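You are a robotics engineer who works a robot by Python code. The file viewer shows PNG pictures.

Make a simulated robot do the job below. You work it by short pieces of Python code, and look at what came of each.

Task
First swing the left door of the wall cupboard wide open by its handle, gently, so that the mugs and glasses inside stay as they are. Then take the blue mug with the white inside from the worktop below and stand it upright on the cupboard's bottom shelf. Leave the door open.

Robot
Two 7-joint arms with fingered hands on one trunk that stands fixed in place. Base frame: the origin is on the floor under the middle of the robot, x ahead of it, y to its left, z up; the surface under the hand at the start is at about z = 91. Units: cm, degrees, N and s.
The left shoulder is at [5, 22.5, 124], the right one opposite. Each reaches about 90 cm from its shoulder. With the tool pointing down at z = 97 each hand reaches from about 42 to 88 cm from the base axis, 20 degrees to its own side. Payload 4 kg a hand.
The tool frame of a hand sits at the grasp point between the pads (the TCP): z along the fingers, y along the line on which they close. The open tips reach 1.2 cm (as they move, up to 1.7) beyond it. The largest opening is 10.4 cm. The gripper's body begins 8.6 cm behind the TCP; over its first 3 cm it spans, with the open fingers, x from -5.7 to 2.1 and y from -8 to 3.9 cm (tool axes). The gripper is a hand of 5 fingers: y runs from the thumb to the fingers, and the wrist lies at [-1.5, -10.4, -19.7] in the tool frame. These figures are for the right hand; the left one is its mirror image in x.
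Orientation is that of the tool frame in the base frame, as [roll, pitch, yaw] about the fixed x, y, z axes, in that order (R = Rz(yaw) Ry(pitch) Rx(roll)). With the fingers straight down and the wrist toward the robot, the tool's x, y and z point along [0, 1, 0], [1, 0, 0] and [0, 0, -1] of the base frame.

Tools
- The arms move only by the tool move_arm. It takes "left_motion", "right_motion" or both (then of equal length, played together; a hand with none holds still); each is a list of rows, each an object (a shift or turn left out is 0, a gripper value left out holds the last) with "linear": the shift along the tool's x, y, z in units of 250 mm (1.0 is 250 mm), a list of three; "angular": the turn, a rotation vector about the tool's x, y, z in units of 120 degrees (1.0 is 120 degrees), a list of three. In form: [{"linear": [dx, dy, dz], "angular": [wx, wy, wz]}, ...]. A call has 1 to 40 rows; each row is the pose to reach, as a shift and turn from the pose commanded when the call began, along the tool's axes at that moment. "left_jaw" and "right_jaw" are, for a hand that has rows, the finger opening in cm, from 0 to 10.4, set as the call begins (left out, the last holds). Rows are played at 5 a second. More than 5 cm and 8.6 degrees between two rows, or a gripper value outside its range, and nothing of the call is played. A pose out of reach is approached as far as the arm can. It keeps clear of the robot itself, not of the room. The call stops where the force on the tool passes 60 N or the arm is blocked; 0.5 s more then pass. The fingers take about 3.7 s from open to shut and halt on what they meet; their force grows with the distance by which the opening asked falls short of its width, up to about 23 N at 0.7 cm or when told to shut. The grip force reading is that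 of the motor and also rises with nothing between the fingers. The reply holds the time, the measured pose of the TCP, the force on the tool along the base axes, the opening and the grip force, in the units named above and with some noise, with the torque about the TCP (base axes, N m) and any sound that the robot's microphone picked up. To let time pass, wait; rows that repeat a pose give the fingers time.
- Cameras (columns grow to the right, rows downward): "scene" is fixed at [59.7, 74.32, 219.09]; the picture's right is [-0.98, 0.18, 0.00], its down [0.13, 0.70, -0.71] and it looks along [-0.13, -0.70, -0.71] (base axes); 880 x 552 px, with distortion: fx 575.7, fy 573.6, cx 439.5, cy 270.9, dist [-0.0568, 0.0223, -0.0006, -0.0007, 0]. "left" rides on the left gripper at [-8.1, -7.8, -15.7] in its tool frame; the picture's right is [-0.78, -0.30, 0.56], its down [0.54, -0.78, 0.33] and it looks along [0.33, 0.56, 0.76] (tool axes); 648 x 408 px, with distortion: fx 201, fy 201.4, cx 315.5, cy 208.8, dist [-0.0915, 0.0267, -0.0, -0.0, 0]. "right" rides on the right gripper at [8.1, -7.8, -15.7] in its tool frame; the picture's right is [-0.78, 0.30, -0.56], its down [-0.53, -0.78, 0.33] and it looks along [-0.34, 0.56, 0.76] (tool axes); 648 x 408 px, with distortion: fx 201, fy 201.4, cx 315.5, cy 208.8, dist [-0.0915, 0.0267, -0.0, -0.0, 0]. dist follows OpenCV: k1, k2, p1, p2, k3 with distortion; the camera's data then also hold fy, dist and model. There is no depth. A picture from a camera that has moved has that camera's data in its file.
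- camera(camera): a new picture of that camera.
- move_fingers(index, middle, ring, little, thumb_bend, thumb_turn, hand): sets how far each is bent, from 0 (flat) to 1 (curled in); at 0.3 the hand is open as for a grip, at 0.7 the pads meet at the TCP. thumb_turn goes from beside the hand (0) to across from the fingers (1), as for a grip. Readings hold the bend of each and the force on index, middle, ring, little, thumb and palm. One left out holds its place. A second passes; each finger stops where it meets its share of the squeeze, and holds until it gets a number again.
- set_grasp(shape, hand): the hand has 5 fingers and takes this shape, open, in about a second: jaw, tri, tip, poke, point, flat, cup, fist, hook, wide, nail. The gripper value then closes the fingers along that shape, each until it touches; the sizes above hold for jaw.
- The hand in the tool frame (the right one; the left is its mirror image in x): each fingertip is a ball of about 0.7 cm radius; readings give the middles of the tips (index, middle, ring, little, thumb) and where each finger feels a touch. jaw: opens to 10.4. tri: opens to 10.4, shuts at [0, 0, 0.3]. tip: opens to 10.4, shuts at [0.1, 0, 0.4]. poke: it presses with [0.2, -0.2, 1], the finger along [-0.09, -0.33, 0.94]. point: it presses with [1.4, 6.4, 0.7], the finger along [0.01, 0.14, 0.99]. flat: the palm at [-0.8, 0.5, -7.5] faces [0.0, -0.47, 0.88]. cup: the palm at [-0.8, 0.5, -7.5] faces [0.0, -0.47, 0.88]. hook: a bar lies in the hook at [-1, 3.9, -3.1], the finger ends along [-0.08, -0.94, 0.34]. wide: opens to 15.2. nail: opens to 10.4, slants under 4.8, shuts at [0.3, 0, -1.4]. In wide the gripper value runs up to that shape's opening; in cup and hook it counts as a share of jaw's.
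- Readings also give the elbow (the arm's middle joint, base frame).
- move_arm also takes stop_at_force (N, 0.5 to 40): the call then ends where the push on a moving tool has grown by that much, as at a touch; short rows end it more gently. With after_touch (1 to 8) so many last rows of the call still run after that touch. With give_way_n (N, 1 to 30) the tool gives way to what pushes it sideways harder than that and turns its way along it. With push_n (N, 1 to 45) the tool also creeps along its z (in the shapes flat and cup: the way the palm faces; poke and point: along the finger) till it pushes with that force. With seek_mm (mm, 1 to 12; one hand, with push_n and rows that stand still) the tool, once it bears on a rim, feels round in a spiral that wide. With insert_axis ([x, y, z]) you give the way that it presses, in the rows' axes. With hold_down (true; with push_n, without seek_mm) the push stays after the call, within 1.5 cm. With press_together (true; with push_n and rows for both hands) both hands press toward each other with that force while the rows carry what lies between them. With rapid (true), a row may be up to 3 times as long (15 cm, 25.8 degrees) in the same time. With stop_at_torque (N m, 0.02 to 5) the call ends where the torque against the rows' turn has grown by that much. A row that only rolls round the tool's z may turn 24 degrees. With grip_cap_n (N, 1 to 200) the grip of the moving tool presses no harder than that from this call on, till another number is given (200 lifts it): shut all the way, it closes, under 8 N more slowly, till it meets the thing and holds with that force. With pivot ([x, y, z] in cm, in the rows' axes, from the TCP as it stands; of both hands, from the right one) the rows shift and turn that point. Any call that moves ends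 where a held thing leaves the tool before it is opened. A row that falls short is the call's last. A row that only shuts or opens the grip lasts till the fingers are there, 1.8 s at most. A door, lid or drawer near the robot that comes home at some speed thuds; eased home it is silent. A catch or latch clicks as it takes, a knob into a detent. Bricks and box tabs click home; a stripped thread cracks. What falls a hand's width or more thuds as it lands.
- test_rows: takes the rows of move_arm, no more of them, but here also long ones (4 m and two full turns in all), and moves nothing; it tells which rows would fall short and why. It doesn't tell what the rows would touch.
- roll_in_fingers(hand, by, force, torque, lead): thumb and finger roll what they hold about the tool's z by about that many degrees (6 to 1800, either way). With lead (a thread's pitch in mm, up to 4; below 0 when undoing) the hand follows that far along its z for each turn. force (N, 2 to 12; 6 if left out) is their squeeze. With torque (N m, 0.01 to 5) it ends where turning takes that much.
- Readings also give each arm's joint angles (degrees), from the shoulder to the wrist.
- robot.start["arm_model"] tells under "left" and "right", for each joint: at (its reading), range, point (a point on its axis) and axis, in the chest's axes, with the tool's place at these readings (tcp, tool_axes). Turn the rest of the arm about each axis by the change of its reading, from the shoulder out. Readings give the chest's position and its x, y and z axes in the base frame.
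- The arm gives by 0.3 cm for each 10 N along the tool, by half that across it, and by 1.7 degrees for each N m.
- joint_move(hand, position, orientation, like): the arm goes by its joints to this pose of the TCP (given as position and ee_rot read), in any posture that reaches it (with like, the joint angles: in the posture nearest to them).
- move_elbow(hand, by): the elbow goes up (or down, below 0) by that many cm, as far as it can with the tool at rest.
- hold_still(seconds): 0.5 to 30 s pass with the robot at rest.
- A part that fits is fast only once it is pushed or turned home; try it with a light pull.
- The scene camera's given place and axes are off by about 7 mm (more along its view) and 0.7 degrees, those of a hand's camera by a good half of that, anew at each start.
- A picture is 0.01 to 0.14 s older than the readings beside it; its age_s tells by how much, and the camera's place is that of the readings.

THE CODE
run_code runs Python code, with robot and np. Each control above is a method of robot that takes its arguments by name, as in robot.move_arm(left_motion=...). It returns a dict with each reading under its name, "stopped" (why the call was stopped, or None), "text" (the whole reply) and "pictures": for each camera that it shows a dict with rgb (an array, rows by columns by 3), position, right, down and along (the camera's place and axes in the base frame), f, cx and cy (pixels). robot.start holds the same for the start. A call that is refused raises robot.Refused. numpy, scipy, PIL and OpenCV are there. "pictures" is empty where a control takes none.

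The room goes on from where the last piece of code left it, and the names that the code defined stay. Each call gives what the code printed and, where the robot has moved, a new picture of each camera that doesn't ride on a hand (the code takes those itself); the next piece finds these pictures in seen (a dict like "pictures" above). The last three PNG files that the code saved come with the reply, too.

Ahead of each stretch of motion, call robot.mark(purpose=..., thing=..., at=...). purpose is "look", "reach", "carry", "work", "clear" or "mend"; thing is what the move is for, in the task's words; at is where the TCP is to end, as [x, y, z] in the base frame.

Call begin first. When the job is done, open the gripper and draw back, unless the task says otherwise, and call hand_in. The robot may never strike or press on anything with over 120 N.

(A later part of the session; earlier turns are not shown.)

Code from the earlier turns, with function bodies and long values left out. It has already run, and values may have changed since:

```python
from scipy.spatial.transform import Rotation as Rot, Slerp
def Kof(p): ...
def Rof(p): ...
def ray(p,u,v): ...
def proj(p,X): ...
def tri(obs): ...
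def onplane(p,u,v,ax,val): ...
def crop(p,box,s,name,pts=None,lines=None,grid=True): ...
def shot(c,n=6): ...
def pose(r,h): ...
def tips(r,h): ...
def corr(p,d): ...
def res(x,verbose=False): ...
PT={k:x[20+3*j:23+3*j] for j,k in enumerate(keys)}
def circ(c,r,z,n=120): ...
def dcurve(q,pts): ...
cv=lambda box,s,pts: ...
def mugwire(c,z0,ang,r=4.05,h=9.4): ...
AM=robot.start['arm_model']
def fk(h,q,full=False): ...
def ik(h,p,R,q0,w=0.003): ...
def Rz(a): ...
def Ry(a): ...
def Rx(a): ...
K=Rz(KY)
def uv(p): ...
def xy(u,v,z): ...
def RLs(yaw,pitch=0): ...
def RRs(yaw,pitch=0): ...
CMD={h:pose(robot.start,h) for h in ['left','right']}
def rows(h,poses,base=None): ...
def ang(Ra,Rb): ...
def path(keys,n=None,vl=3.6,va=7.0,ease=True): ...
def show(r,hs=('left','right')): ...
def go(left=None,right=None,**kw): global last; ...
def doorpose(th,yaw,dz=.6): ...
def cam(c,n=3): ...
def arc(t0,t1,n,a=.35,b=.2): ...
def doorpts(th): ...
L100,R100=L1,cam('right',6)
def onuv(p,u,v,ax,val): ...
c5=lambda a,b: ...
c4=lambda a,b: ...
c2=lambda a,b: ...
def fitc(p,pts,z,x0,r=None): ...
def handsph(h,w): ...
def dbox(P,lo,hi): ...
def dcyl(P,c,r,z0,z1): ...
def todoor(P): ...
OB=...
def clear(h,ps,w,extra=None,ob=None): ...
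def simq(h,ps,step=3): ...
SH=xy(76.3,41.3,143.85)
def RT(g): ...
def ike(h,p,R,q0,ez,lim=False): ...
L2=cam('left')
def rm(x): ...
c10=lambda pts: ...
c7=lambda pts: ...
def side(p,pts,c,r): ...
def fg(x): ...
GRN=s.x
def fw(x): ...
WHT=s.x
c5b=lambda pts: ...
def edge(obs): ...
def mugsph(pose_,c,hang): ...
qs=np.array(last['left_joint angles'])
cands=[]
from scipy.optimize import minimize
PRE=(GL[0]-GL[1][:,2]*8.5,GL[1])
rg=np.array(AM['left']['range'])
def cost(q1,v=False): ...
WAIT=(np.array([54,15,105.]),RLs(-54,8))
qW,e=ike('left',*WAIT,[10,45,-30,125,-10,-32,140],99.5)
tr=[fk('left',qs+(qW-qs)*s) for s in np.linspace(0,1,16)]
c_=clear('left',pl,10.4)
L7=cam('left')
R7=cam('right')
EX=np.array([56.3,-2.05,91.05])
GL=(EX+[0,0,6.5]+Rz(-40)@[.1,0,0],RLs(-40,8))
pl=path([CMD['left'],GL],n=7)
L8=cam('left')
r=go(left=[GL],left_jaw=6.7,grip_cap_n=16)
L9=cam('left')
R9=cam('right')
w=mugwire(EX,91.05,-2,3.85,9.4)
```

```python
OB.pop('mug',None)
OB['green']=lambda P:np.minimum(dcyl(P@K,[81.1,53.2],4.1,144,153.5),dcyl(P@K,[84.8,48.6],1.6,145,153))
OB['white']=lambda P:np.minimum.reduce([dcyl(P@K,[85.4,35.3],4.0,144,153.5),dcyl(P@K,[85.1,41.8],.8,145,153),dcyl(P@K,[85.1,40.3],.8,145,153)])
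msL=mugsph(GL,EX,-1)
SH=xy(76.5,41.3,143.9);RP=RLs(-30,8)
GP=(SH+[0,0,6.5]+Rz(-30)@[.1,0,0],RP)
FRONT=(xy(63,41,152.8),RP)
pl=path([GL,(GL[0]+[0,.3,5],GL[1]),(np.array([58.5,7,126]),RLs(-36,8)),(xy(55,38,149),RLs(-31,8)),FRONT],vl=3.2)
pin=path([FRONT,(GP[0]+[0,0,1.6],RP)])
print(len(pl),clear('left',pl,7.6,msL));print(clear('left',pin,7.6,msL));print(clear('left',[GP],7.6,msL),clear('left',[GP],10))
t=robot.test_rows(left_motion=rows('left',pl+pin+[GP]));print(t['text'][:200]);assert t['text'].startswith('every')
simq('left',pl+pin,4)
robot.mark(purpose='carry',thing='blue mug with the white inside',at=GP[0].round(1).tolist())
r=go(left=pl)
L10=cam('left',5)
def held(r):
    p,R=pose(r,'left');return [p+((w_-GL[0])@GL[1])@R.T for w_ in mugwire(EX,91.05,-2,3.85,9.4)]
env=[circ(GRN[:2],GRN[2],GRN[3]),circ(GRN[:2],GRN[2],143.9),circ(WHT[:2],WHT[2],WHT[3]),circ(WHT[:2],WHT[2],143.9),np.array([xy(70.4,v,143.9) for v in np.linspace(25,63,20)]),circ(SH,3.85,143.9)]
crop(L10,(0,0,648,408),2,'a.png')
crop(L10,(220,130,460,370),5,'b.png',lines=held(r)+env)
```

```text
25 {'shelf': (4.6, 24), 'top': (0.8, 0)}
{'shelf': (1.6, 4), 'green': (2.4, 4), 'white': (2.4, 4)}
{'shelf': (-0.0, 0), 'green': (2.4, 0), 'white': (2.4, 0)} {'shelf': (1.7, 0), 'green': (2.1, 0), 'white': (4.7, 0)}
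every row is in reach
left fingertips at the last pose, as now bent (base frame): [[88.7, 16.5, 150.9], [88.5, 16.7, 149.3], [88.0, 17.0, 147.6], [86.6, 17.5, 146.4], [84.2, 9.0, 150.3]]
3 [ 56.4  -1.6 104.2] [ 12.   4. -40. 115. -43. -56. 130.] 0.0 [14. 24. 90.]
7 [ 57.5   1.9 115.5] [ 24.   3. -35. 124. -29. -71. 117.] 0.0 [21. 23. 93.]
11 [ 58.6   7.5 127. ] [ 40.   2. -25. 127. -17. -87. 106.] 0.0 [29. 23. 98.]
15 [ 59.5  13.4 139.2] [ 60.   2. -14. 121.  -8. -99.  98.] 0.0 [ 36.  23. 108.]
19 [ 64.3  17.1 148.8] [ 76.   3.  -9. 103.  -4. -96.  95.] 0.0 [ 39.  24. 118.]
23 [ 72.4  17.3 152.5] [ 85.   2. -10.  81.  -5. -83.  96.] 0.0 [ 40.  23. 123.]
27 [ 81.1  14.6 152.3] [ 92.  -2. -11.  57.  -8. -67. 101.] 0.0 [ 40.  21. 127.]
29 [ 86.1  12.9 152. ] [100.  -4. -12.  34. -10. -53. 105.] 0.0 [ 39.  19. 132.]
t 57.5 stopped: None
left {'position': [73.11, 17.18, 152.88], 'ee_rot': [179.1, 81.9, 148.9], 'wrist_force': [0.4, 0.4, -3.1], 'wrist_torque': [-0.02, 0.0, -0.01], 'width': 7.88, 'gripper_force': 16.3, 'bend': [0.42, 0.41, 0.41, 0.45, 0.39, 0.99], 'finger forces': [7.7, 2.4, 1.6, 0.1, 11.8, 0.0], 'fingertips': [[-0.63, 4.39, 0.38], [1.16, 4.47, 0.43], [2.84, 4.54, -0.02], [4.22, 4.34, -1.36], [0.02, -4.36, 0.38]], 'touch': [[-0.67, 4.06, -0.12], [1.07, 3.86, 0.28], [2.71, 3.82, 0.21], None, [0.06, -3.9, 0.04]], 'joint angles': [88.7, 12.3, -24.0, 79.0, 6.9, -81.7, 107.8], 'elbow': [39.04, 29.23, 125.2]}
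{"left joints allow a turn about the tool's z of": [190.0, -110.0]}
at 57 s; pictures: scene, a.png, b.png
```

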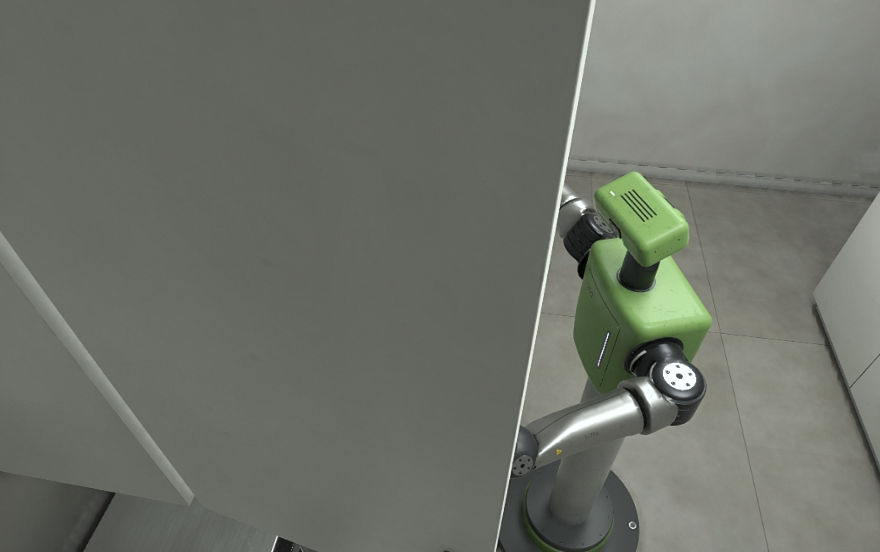

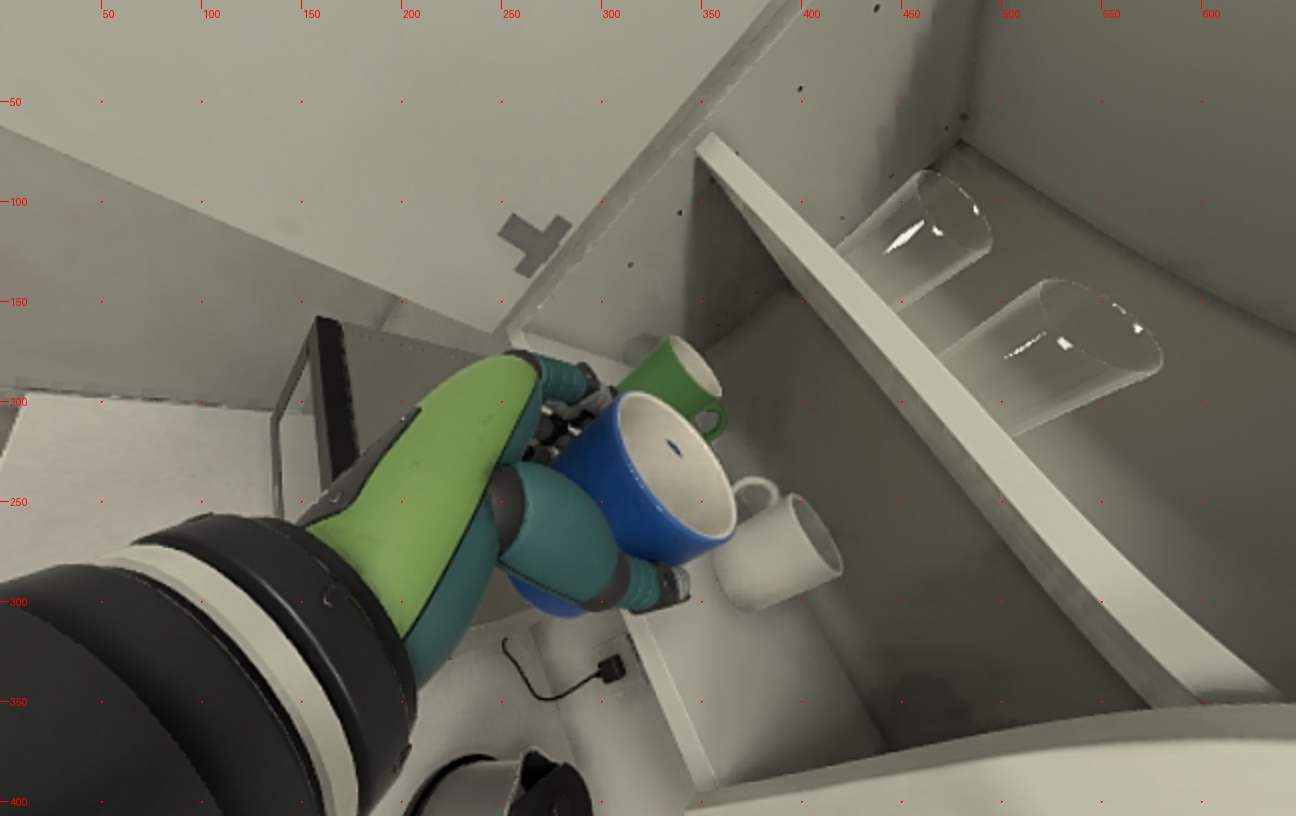

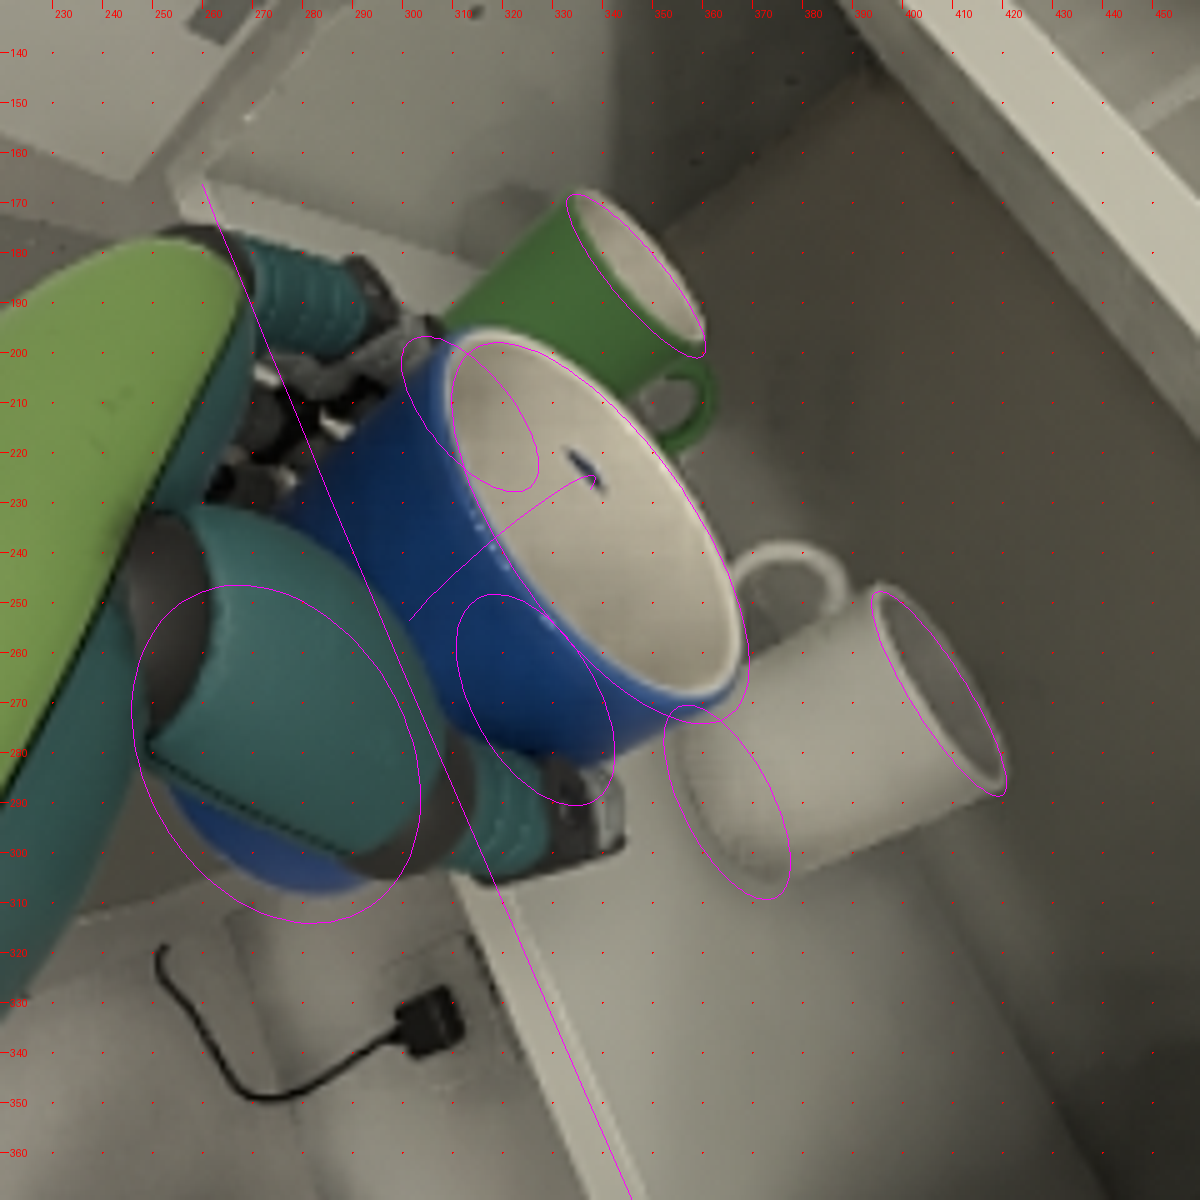

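```python
c5c=lambda pts:cv((220,130),5,pts)
X,e=tri([(L10,*c5c([(668,405)])[0]),(R100,*c7([(700,150)])[0])]);print('green hole',uv(X),e)
X,e=tri([(L10,*c5c([(783,600)])[0]),(R100,*c7([(848,325)])[0]),(L2,*c10([(505,675)])[0])]);print('white hole',uv(X),e)
SH=xy(76.8,41.3,143.9);GP=(SH+[0,0,6.5]+Rz(-30)@[.1,0,0],RP)
pin=path([FRONT,(GP[0]+xy(-3,0,1.9),RP),(GP[0]+[0,0,1.1],RP)],n=11);print(clear('left',pin,7.6,msL))
r=go(left=pin)
assert not r['stopped'] and np.linalg.norm(r['left_wrist_force'][:2])<2.5
L11=cam('left')
r=go(left=[(GP[0]+[0,0,dz],RP) for dz in np.arange(.9,-.75,-.15)],stop_at_force=2.5)
L12=cam('left')
crop(L11,(180,100,460,380),4,'a.png')
crop(L12,(180,100,460,380),4,'b.png',lines=env[:5])
```

```text
green hole [ 84.47  49.55 149.76] [[-1.9, 2.7], [0.6, -3.0]]
white hole [ 85.35  40.75 149.64] [[-1.3, 1.9], [0.5, -1.9], [-0.2, 0.1]]
{'shelf': (1.1, 10), 'green': (2.2, 10), 'white': (2.2, 10)}
t 60.0 stopped: None
left {'position': [86.44, 12.73, 151.42], 'ee_rot': [179.4, 81.9, 149.1], 'wrist_force': [-0.8, -0.3, -2.6], 'wrist_torque': [-0.02, 0.01, 0.02], 'width': 7.95, 'gripper_force': 16.3, 'bend': [0.42, 0.42, 0.42, 0.45, 0.39, 0.99], 'finger forces': [7.7, 3.1, 1.9, 0.0, 12.3, 0.0], 'fingertips': [[-0.51, 4.44, 0.42], [1.12, 4.4, 0.32], [2.71, 4.31, -0.09], [4.22, 4.34, -1.36], [0.02, -4.36, 0.38]], 'touch': [[-0.48, 4.09, -0.01], [1.08, 3.89, 0.24], [2.7, 3.92, 0.09], None, [0.03, -3.92, 0.02]], 'joint angles': [101.9, 0.5, -30.6, 33.5, 4.3, -52.7, 112.0], 'elbow': [39.19, 21.87, 132.68]}
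{"left joints allow a turn about the tool's z of": [100.0, -10.0]}
t 62.5 stopped: stopped in row 10 (left hand): the force on the tool changed by as much as was asked; the commanded pose now lies on the row's line, as far along as the tool got
left {'position': [86.26, 12.77, 150.28], 'ee_rot': [178.9, 81.9, 148.7], 'wrist_force': [-0.3, -0.2, -2.5], 'wrist_torque': [0.02, 0.03, 0.0], 'width': 7.63, 'gripper_force': 16.0, 'bend': [0.42, 0.42, 0.42, 0.45, 0.4, 0.99], 'finger forces': [8.1, 3.1, 2.2, 0.0, 13.1, 0.0], 'fingertips': [[-0.62, 4.32, 0.38], [1.12, 4.4, 0.32], [2.71, 4.31, -0.09], [4.22, 4.34, -1.36], [0.02, -4.36, 0.38]], 'touch': [[-0.55, 3.88, -0.06], [1.12, 3.96, 0.21], [2.74, 3.85, 0.16], None, [0.0, -3.85, -0.09]], 'joint angles': [99.5, 1.4, -30.6, 37.1, 3.7, -53.8, 112.6], 'elbow': [39.27, 22.27, 131.49]}
{"left joints allow a turn about the tool's z of": [100.0, -20.0], 'stopped in row 10 (left hand)': "the force on the tool changed by as much as was asked; the commanded pose now lies on the row's line, as far along as the tool got"}
at 62 s; pictures: scene, a.png, b.png
```

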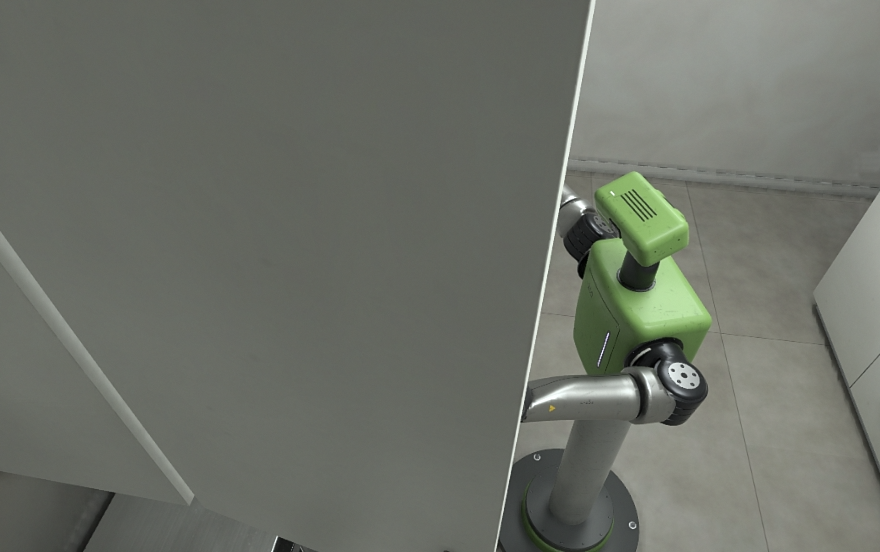

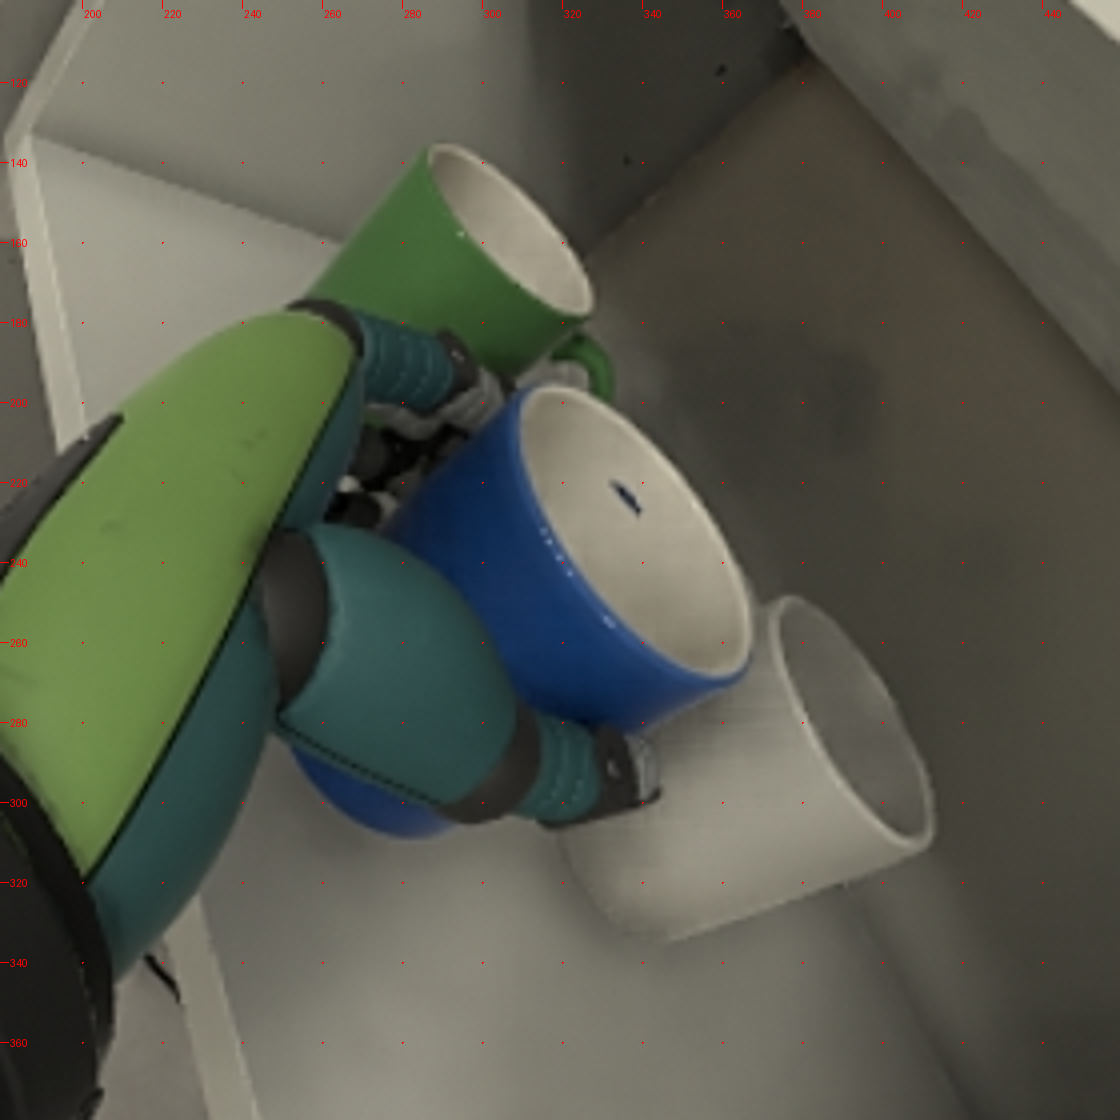

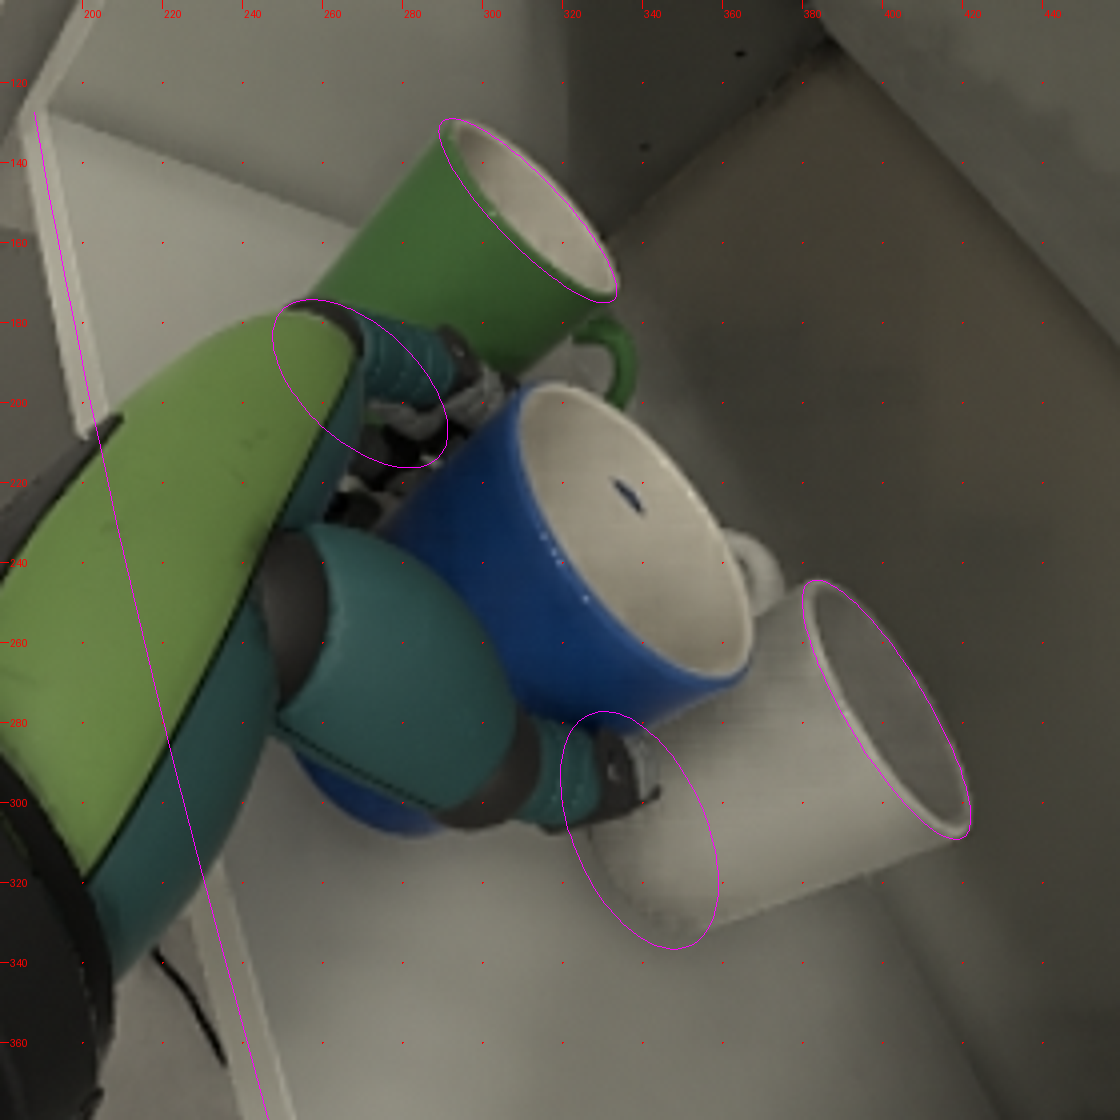

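```python
p,R=CMD['left']
r=go(left=[(p+[0,0,-.15],R)])
if r['left_wrist_force'][2]>-1.3:
    robot.mark(purpose='clear',thing='blue mug with the white inside',at=xy(54,43,152).round(1).tolist())
    r=go(left=[CMD['left']],left_jaw=10.0)
    L13=cam('left');crop(L13,(180,100,460,380),4,'b.png',lines=env[:5]+mugwire(SH,143.7,8,3.85,9.4)[:2])
```

```text
t 62.8 stopped: None
left {'position': [86.25, 12.77, 150.26], 'ee_rot': [178.2, 82.0, 148.0], 'wrist_force': [0.8, -0.7, 1.2], 'wrist_torque': [0.07, -0.04, 0.0], 'width': 7.65, 'gripper_force': 15.7, 'bend': [0.42, 0.41, 0.42, 0.45, 0.4, 0.99], 'finger forces': [8.2, 2.7, 2.0, 0.0, 12.5, 0.0], 'fingertips': [[-0.62, 4.32, 0.38], [1.12, 4.4, 0.32], [2.87, 4.4, -0.05], [4.22, 4.34, -1.36], [0.02, -4.36, 0.38]], 'touch': [[-0.63, 4.04, -0.03], [1.11, 3.86, 0.24], [2.71, 3.86, 0.08], None, [-0.16, -3.93, -0.09]], 'joint angles': [99.4, 1.4, -30.6, 37.3, 3.6, -53.8, 112.6], 'elbow': [39.22, 22.48, 131.48]}
{"left joints allow a turn about the tool's z of": [100.0, -20.0]}
t 64.4 stopped: None
left {'position': [86.28, 12.77, 150.2], 'ee_rot': [178.9, 81.9, 148.7], 'wrist_force': [-0.6, 0.5, 0.1], 'mean force': [0.01, 0.14, 0.15], 'wrist_torque': [-0.01, 0.03, -0.01], 'width': 9.76, 'gripper_force': 0.0, 'bend': [0.32, 0.32, 0.32, 0.31, 0.31, 0.98], 'finger forces': [0.0, 0.0, 0.0, 0.0, 0.1, 0.0], 'fingertips': [[-0.63, 5.7, 0.44], [1.03, 5.74, 0.49], [2.7, 5.73, 0.02], [4.24, 5.59, -1.88], [0.0, -5.6, 0.25]], 'joint angles': [99.2, 1.5, -30.6, 37.5, 3.6, -53.9, 112.7], 'elbow': [39.56, 22.71, 131.24]}
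{"left joints allow a turn about the tool's z of": [100.0, -20.0]}
at 64 s; pictures: scene, b.png
```

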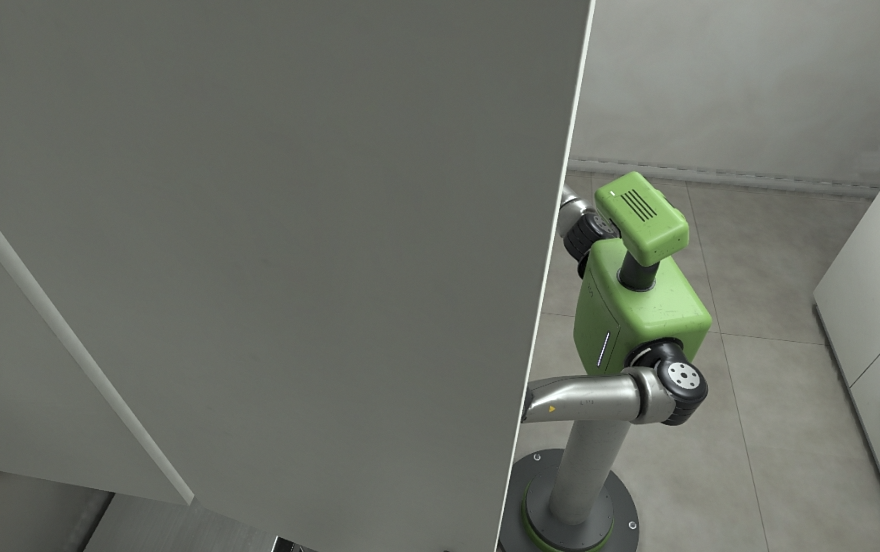

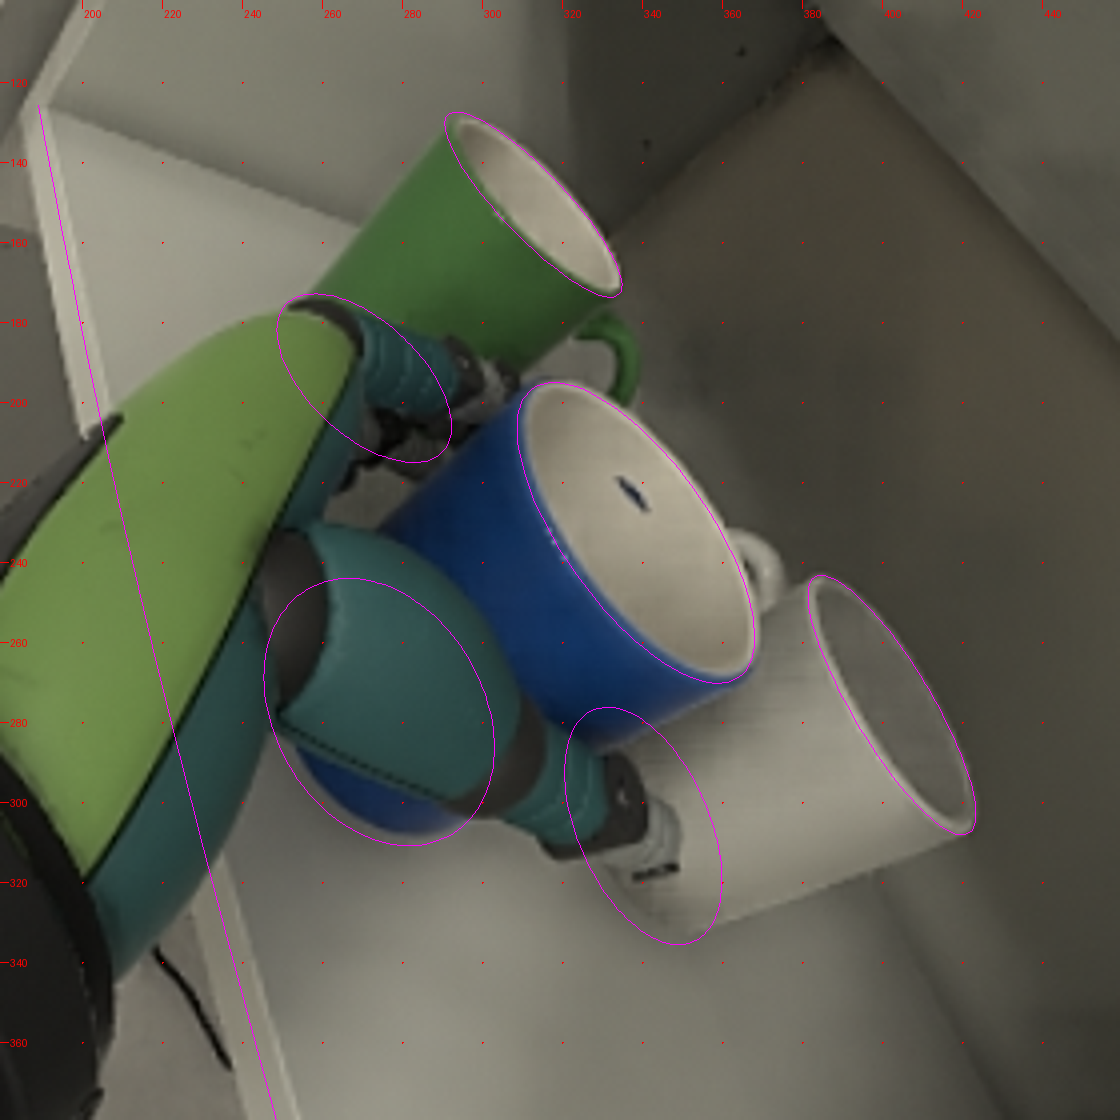

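```python
OB['blue']=lambda P:dcyl(P,SH,3.85,143.7,153.2)
p,R=CMD['left']
pl=path([CMD['left'],(p-R[:,2]*22,R)],n=12);c_=clear('left',pl,9.8);print(c_,uv(pl[-1][0]))
assert all(v[0]>.5 for v in c_.values())
robot.mark(purpose='clear',thing='blue mug with the white inside',at=pl[-1][0].round(1).tolist())
r=go(left=pl)
L14=cam('left');R14=cam('right')
crop(L14,(0,0,648,408),2,'a.png',grid=False)
crop(L14,(280,160,460,340),6,'b.png',lines=env[:5]+mugwire(SH,143.7,8,3.85,9.4)[:2])
crop(R14,(0,0,648,408),2,'c.png',pts=np.array([PT['jar_top'],PT['kettle_sw'],PT['cloth4']]),grid=False)
```

```text
{'shelf': (1.6, 0), 'green': (2.5, 0), 'white': (5.2, 0), 'blue': (1.0, 0)} [ 55.41  45.16 153.23]
t 67.3 stopped: None
left {'position': [67.45, 23.63, 153.26], 'ee_rot': [178.9, 81.9, 148.7], 'wrist_force': [-1.2, -0.7, -1.1], 'wrist_torque': [0.0, 0.0, -0.01], 'width': 9.76, 'gripper_force': 0.1, 'bend': [0.32, 0.32, 0.32, 0.31, 0.31, 0.98], 'finger forces': [0.0, 0.0, 0.0, 0.1, 0.0, 0.0], 'fingertips': [[-0.63, 5.7, 0.44], [1.03, 5.74, 0.49], [2.7, 5.73, 0.02], [4.24, 5.59, -1.88], [0.0, -5.6, 0.25]], 'joint angles': [86.9, 22.4, -21.3, 91.2, 15.4, -88.7, 106.2], 'elbow': [37.6, 35.18, 124.09]}
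{"left joints allow a turn about the tool's z of": [90.0, -90.0]}
at 67 s; pictures: scene, a.png, b.png, c.png
```

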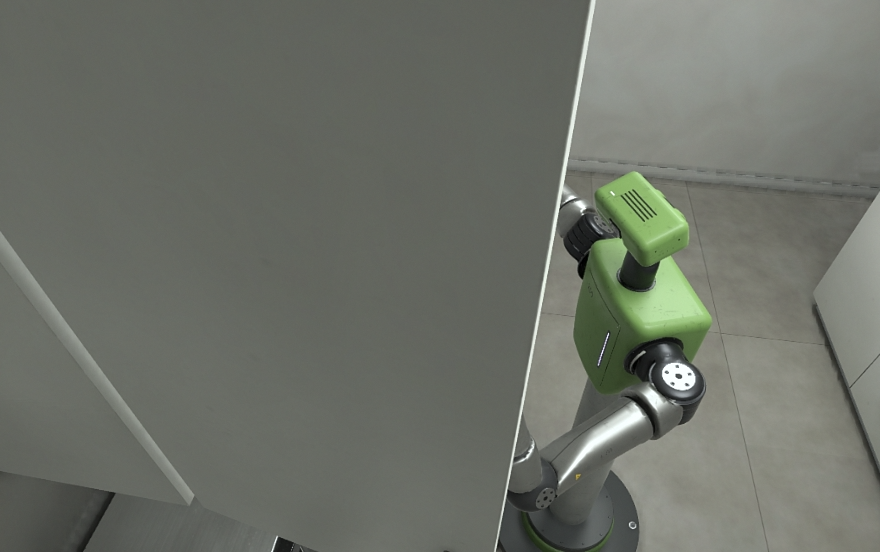

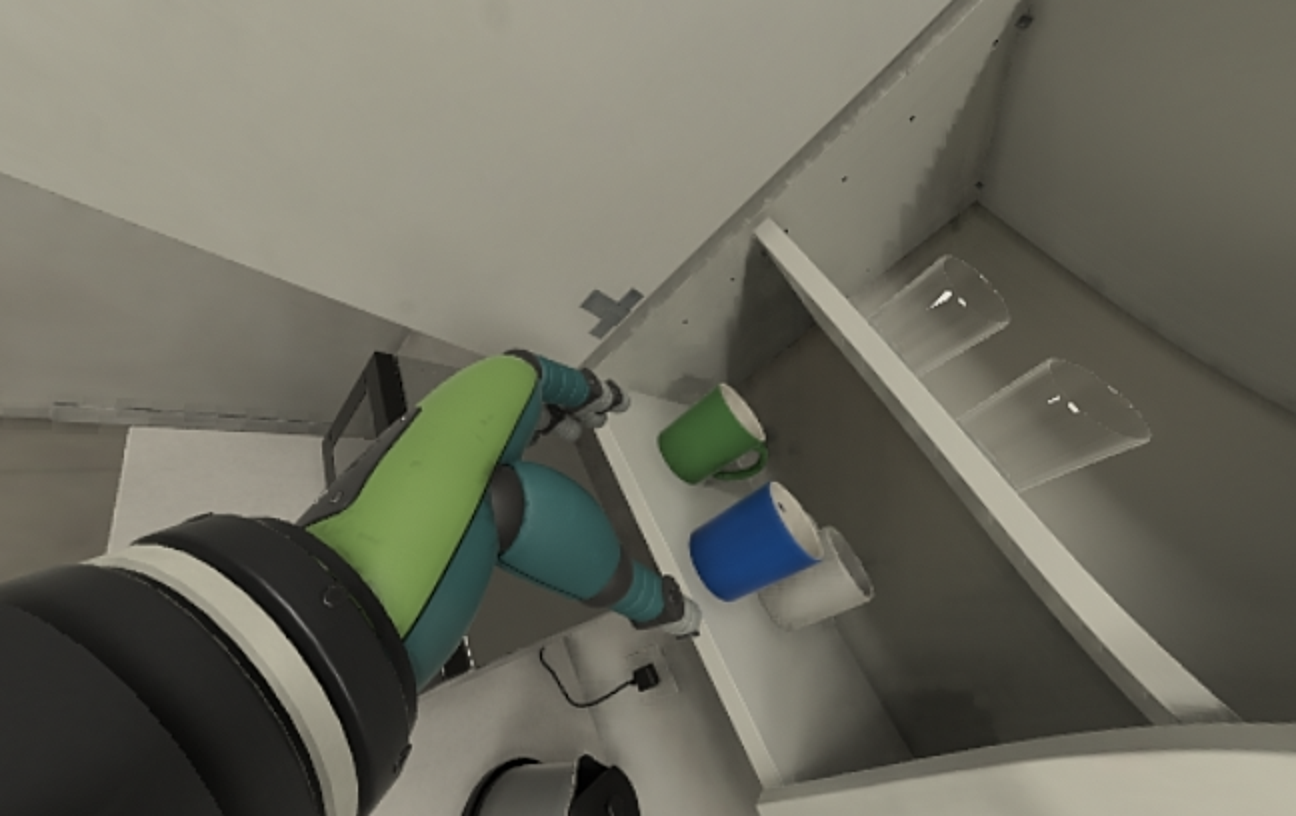

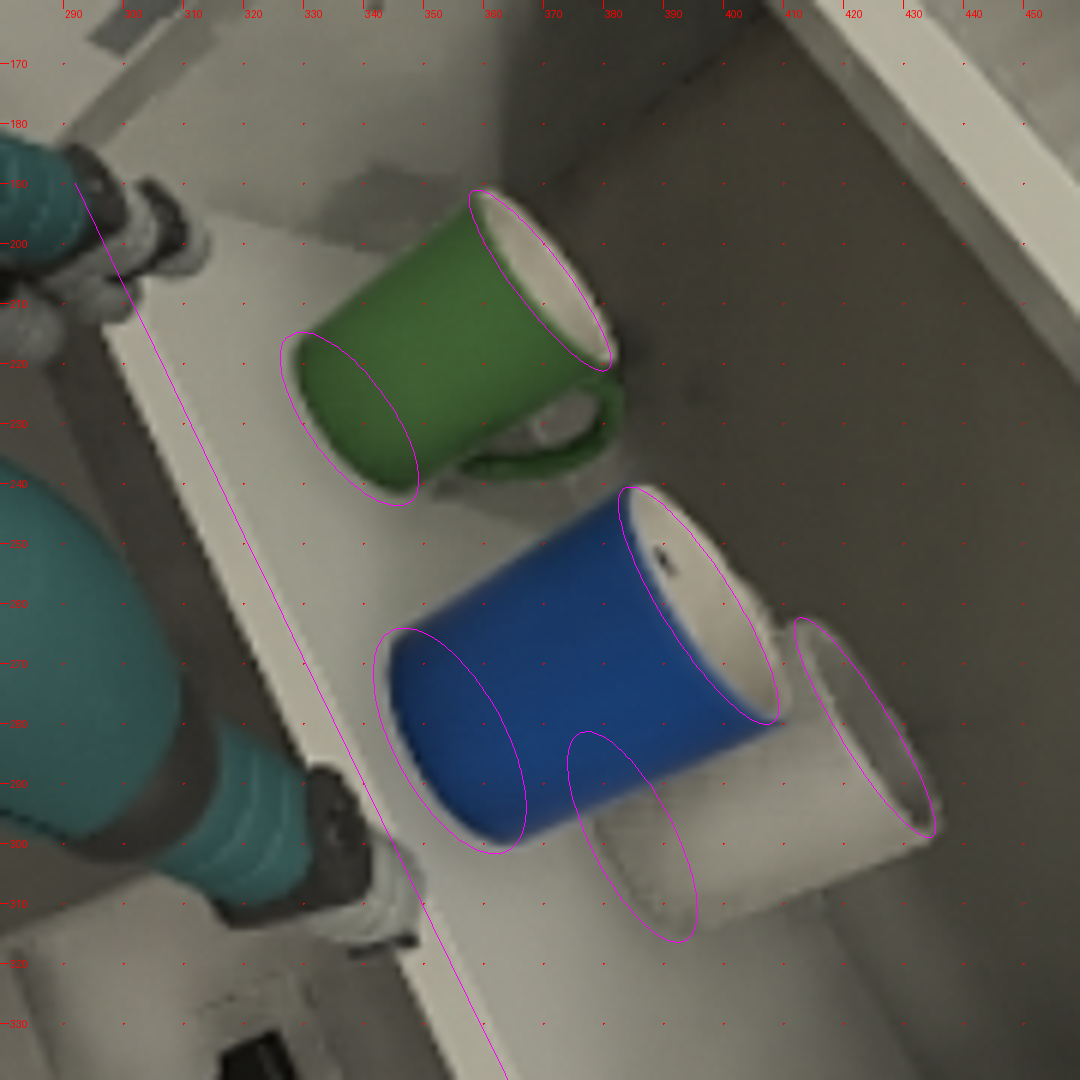

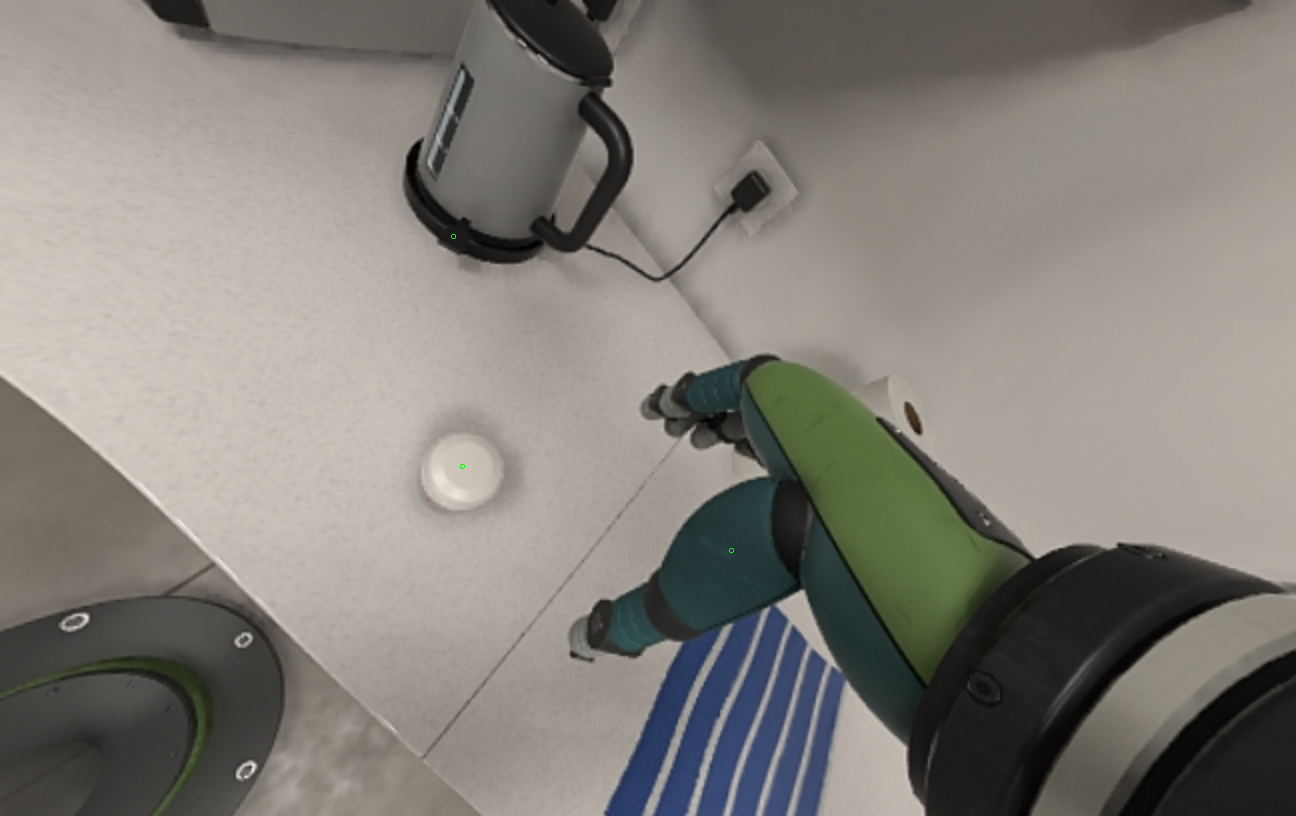

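Request:
hand_in()

```text
Handed in.
```

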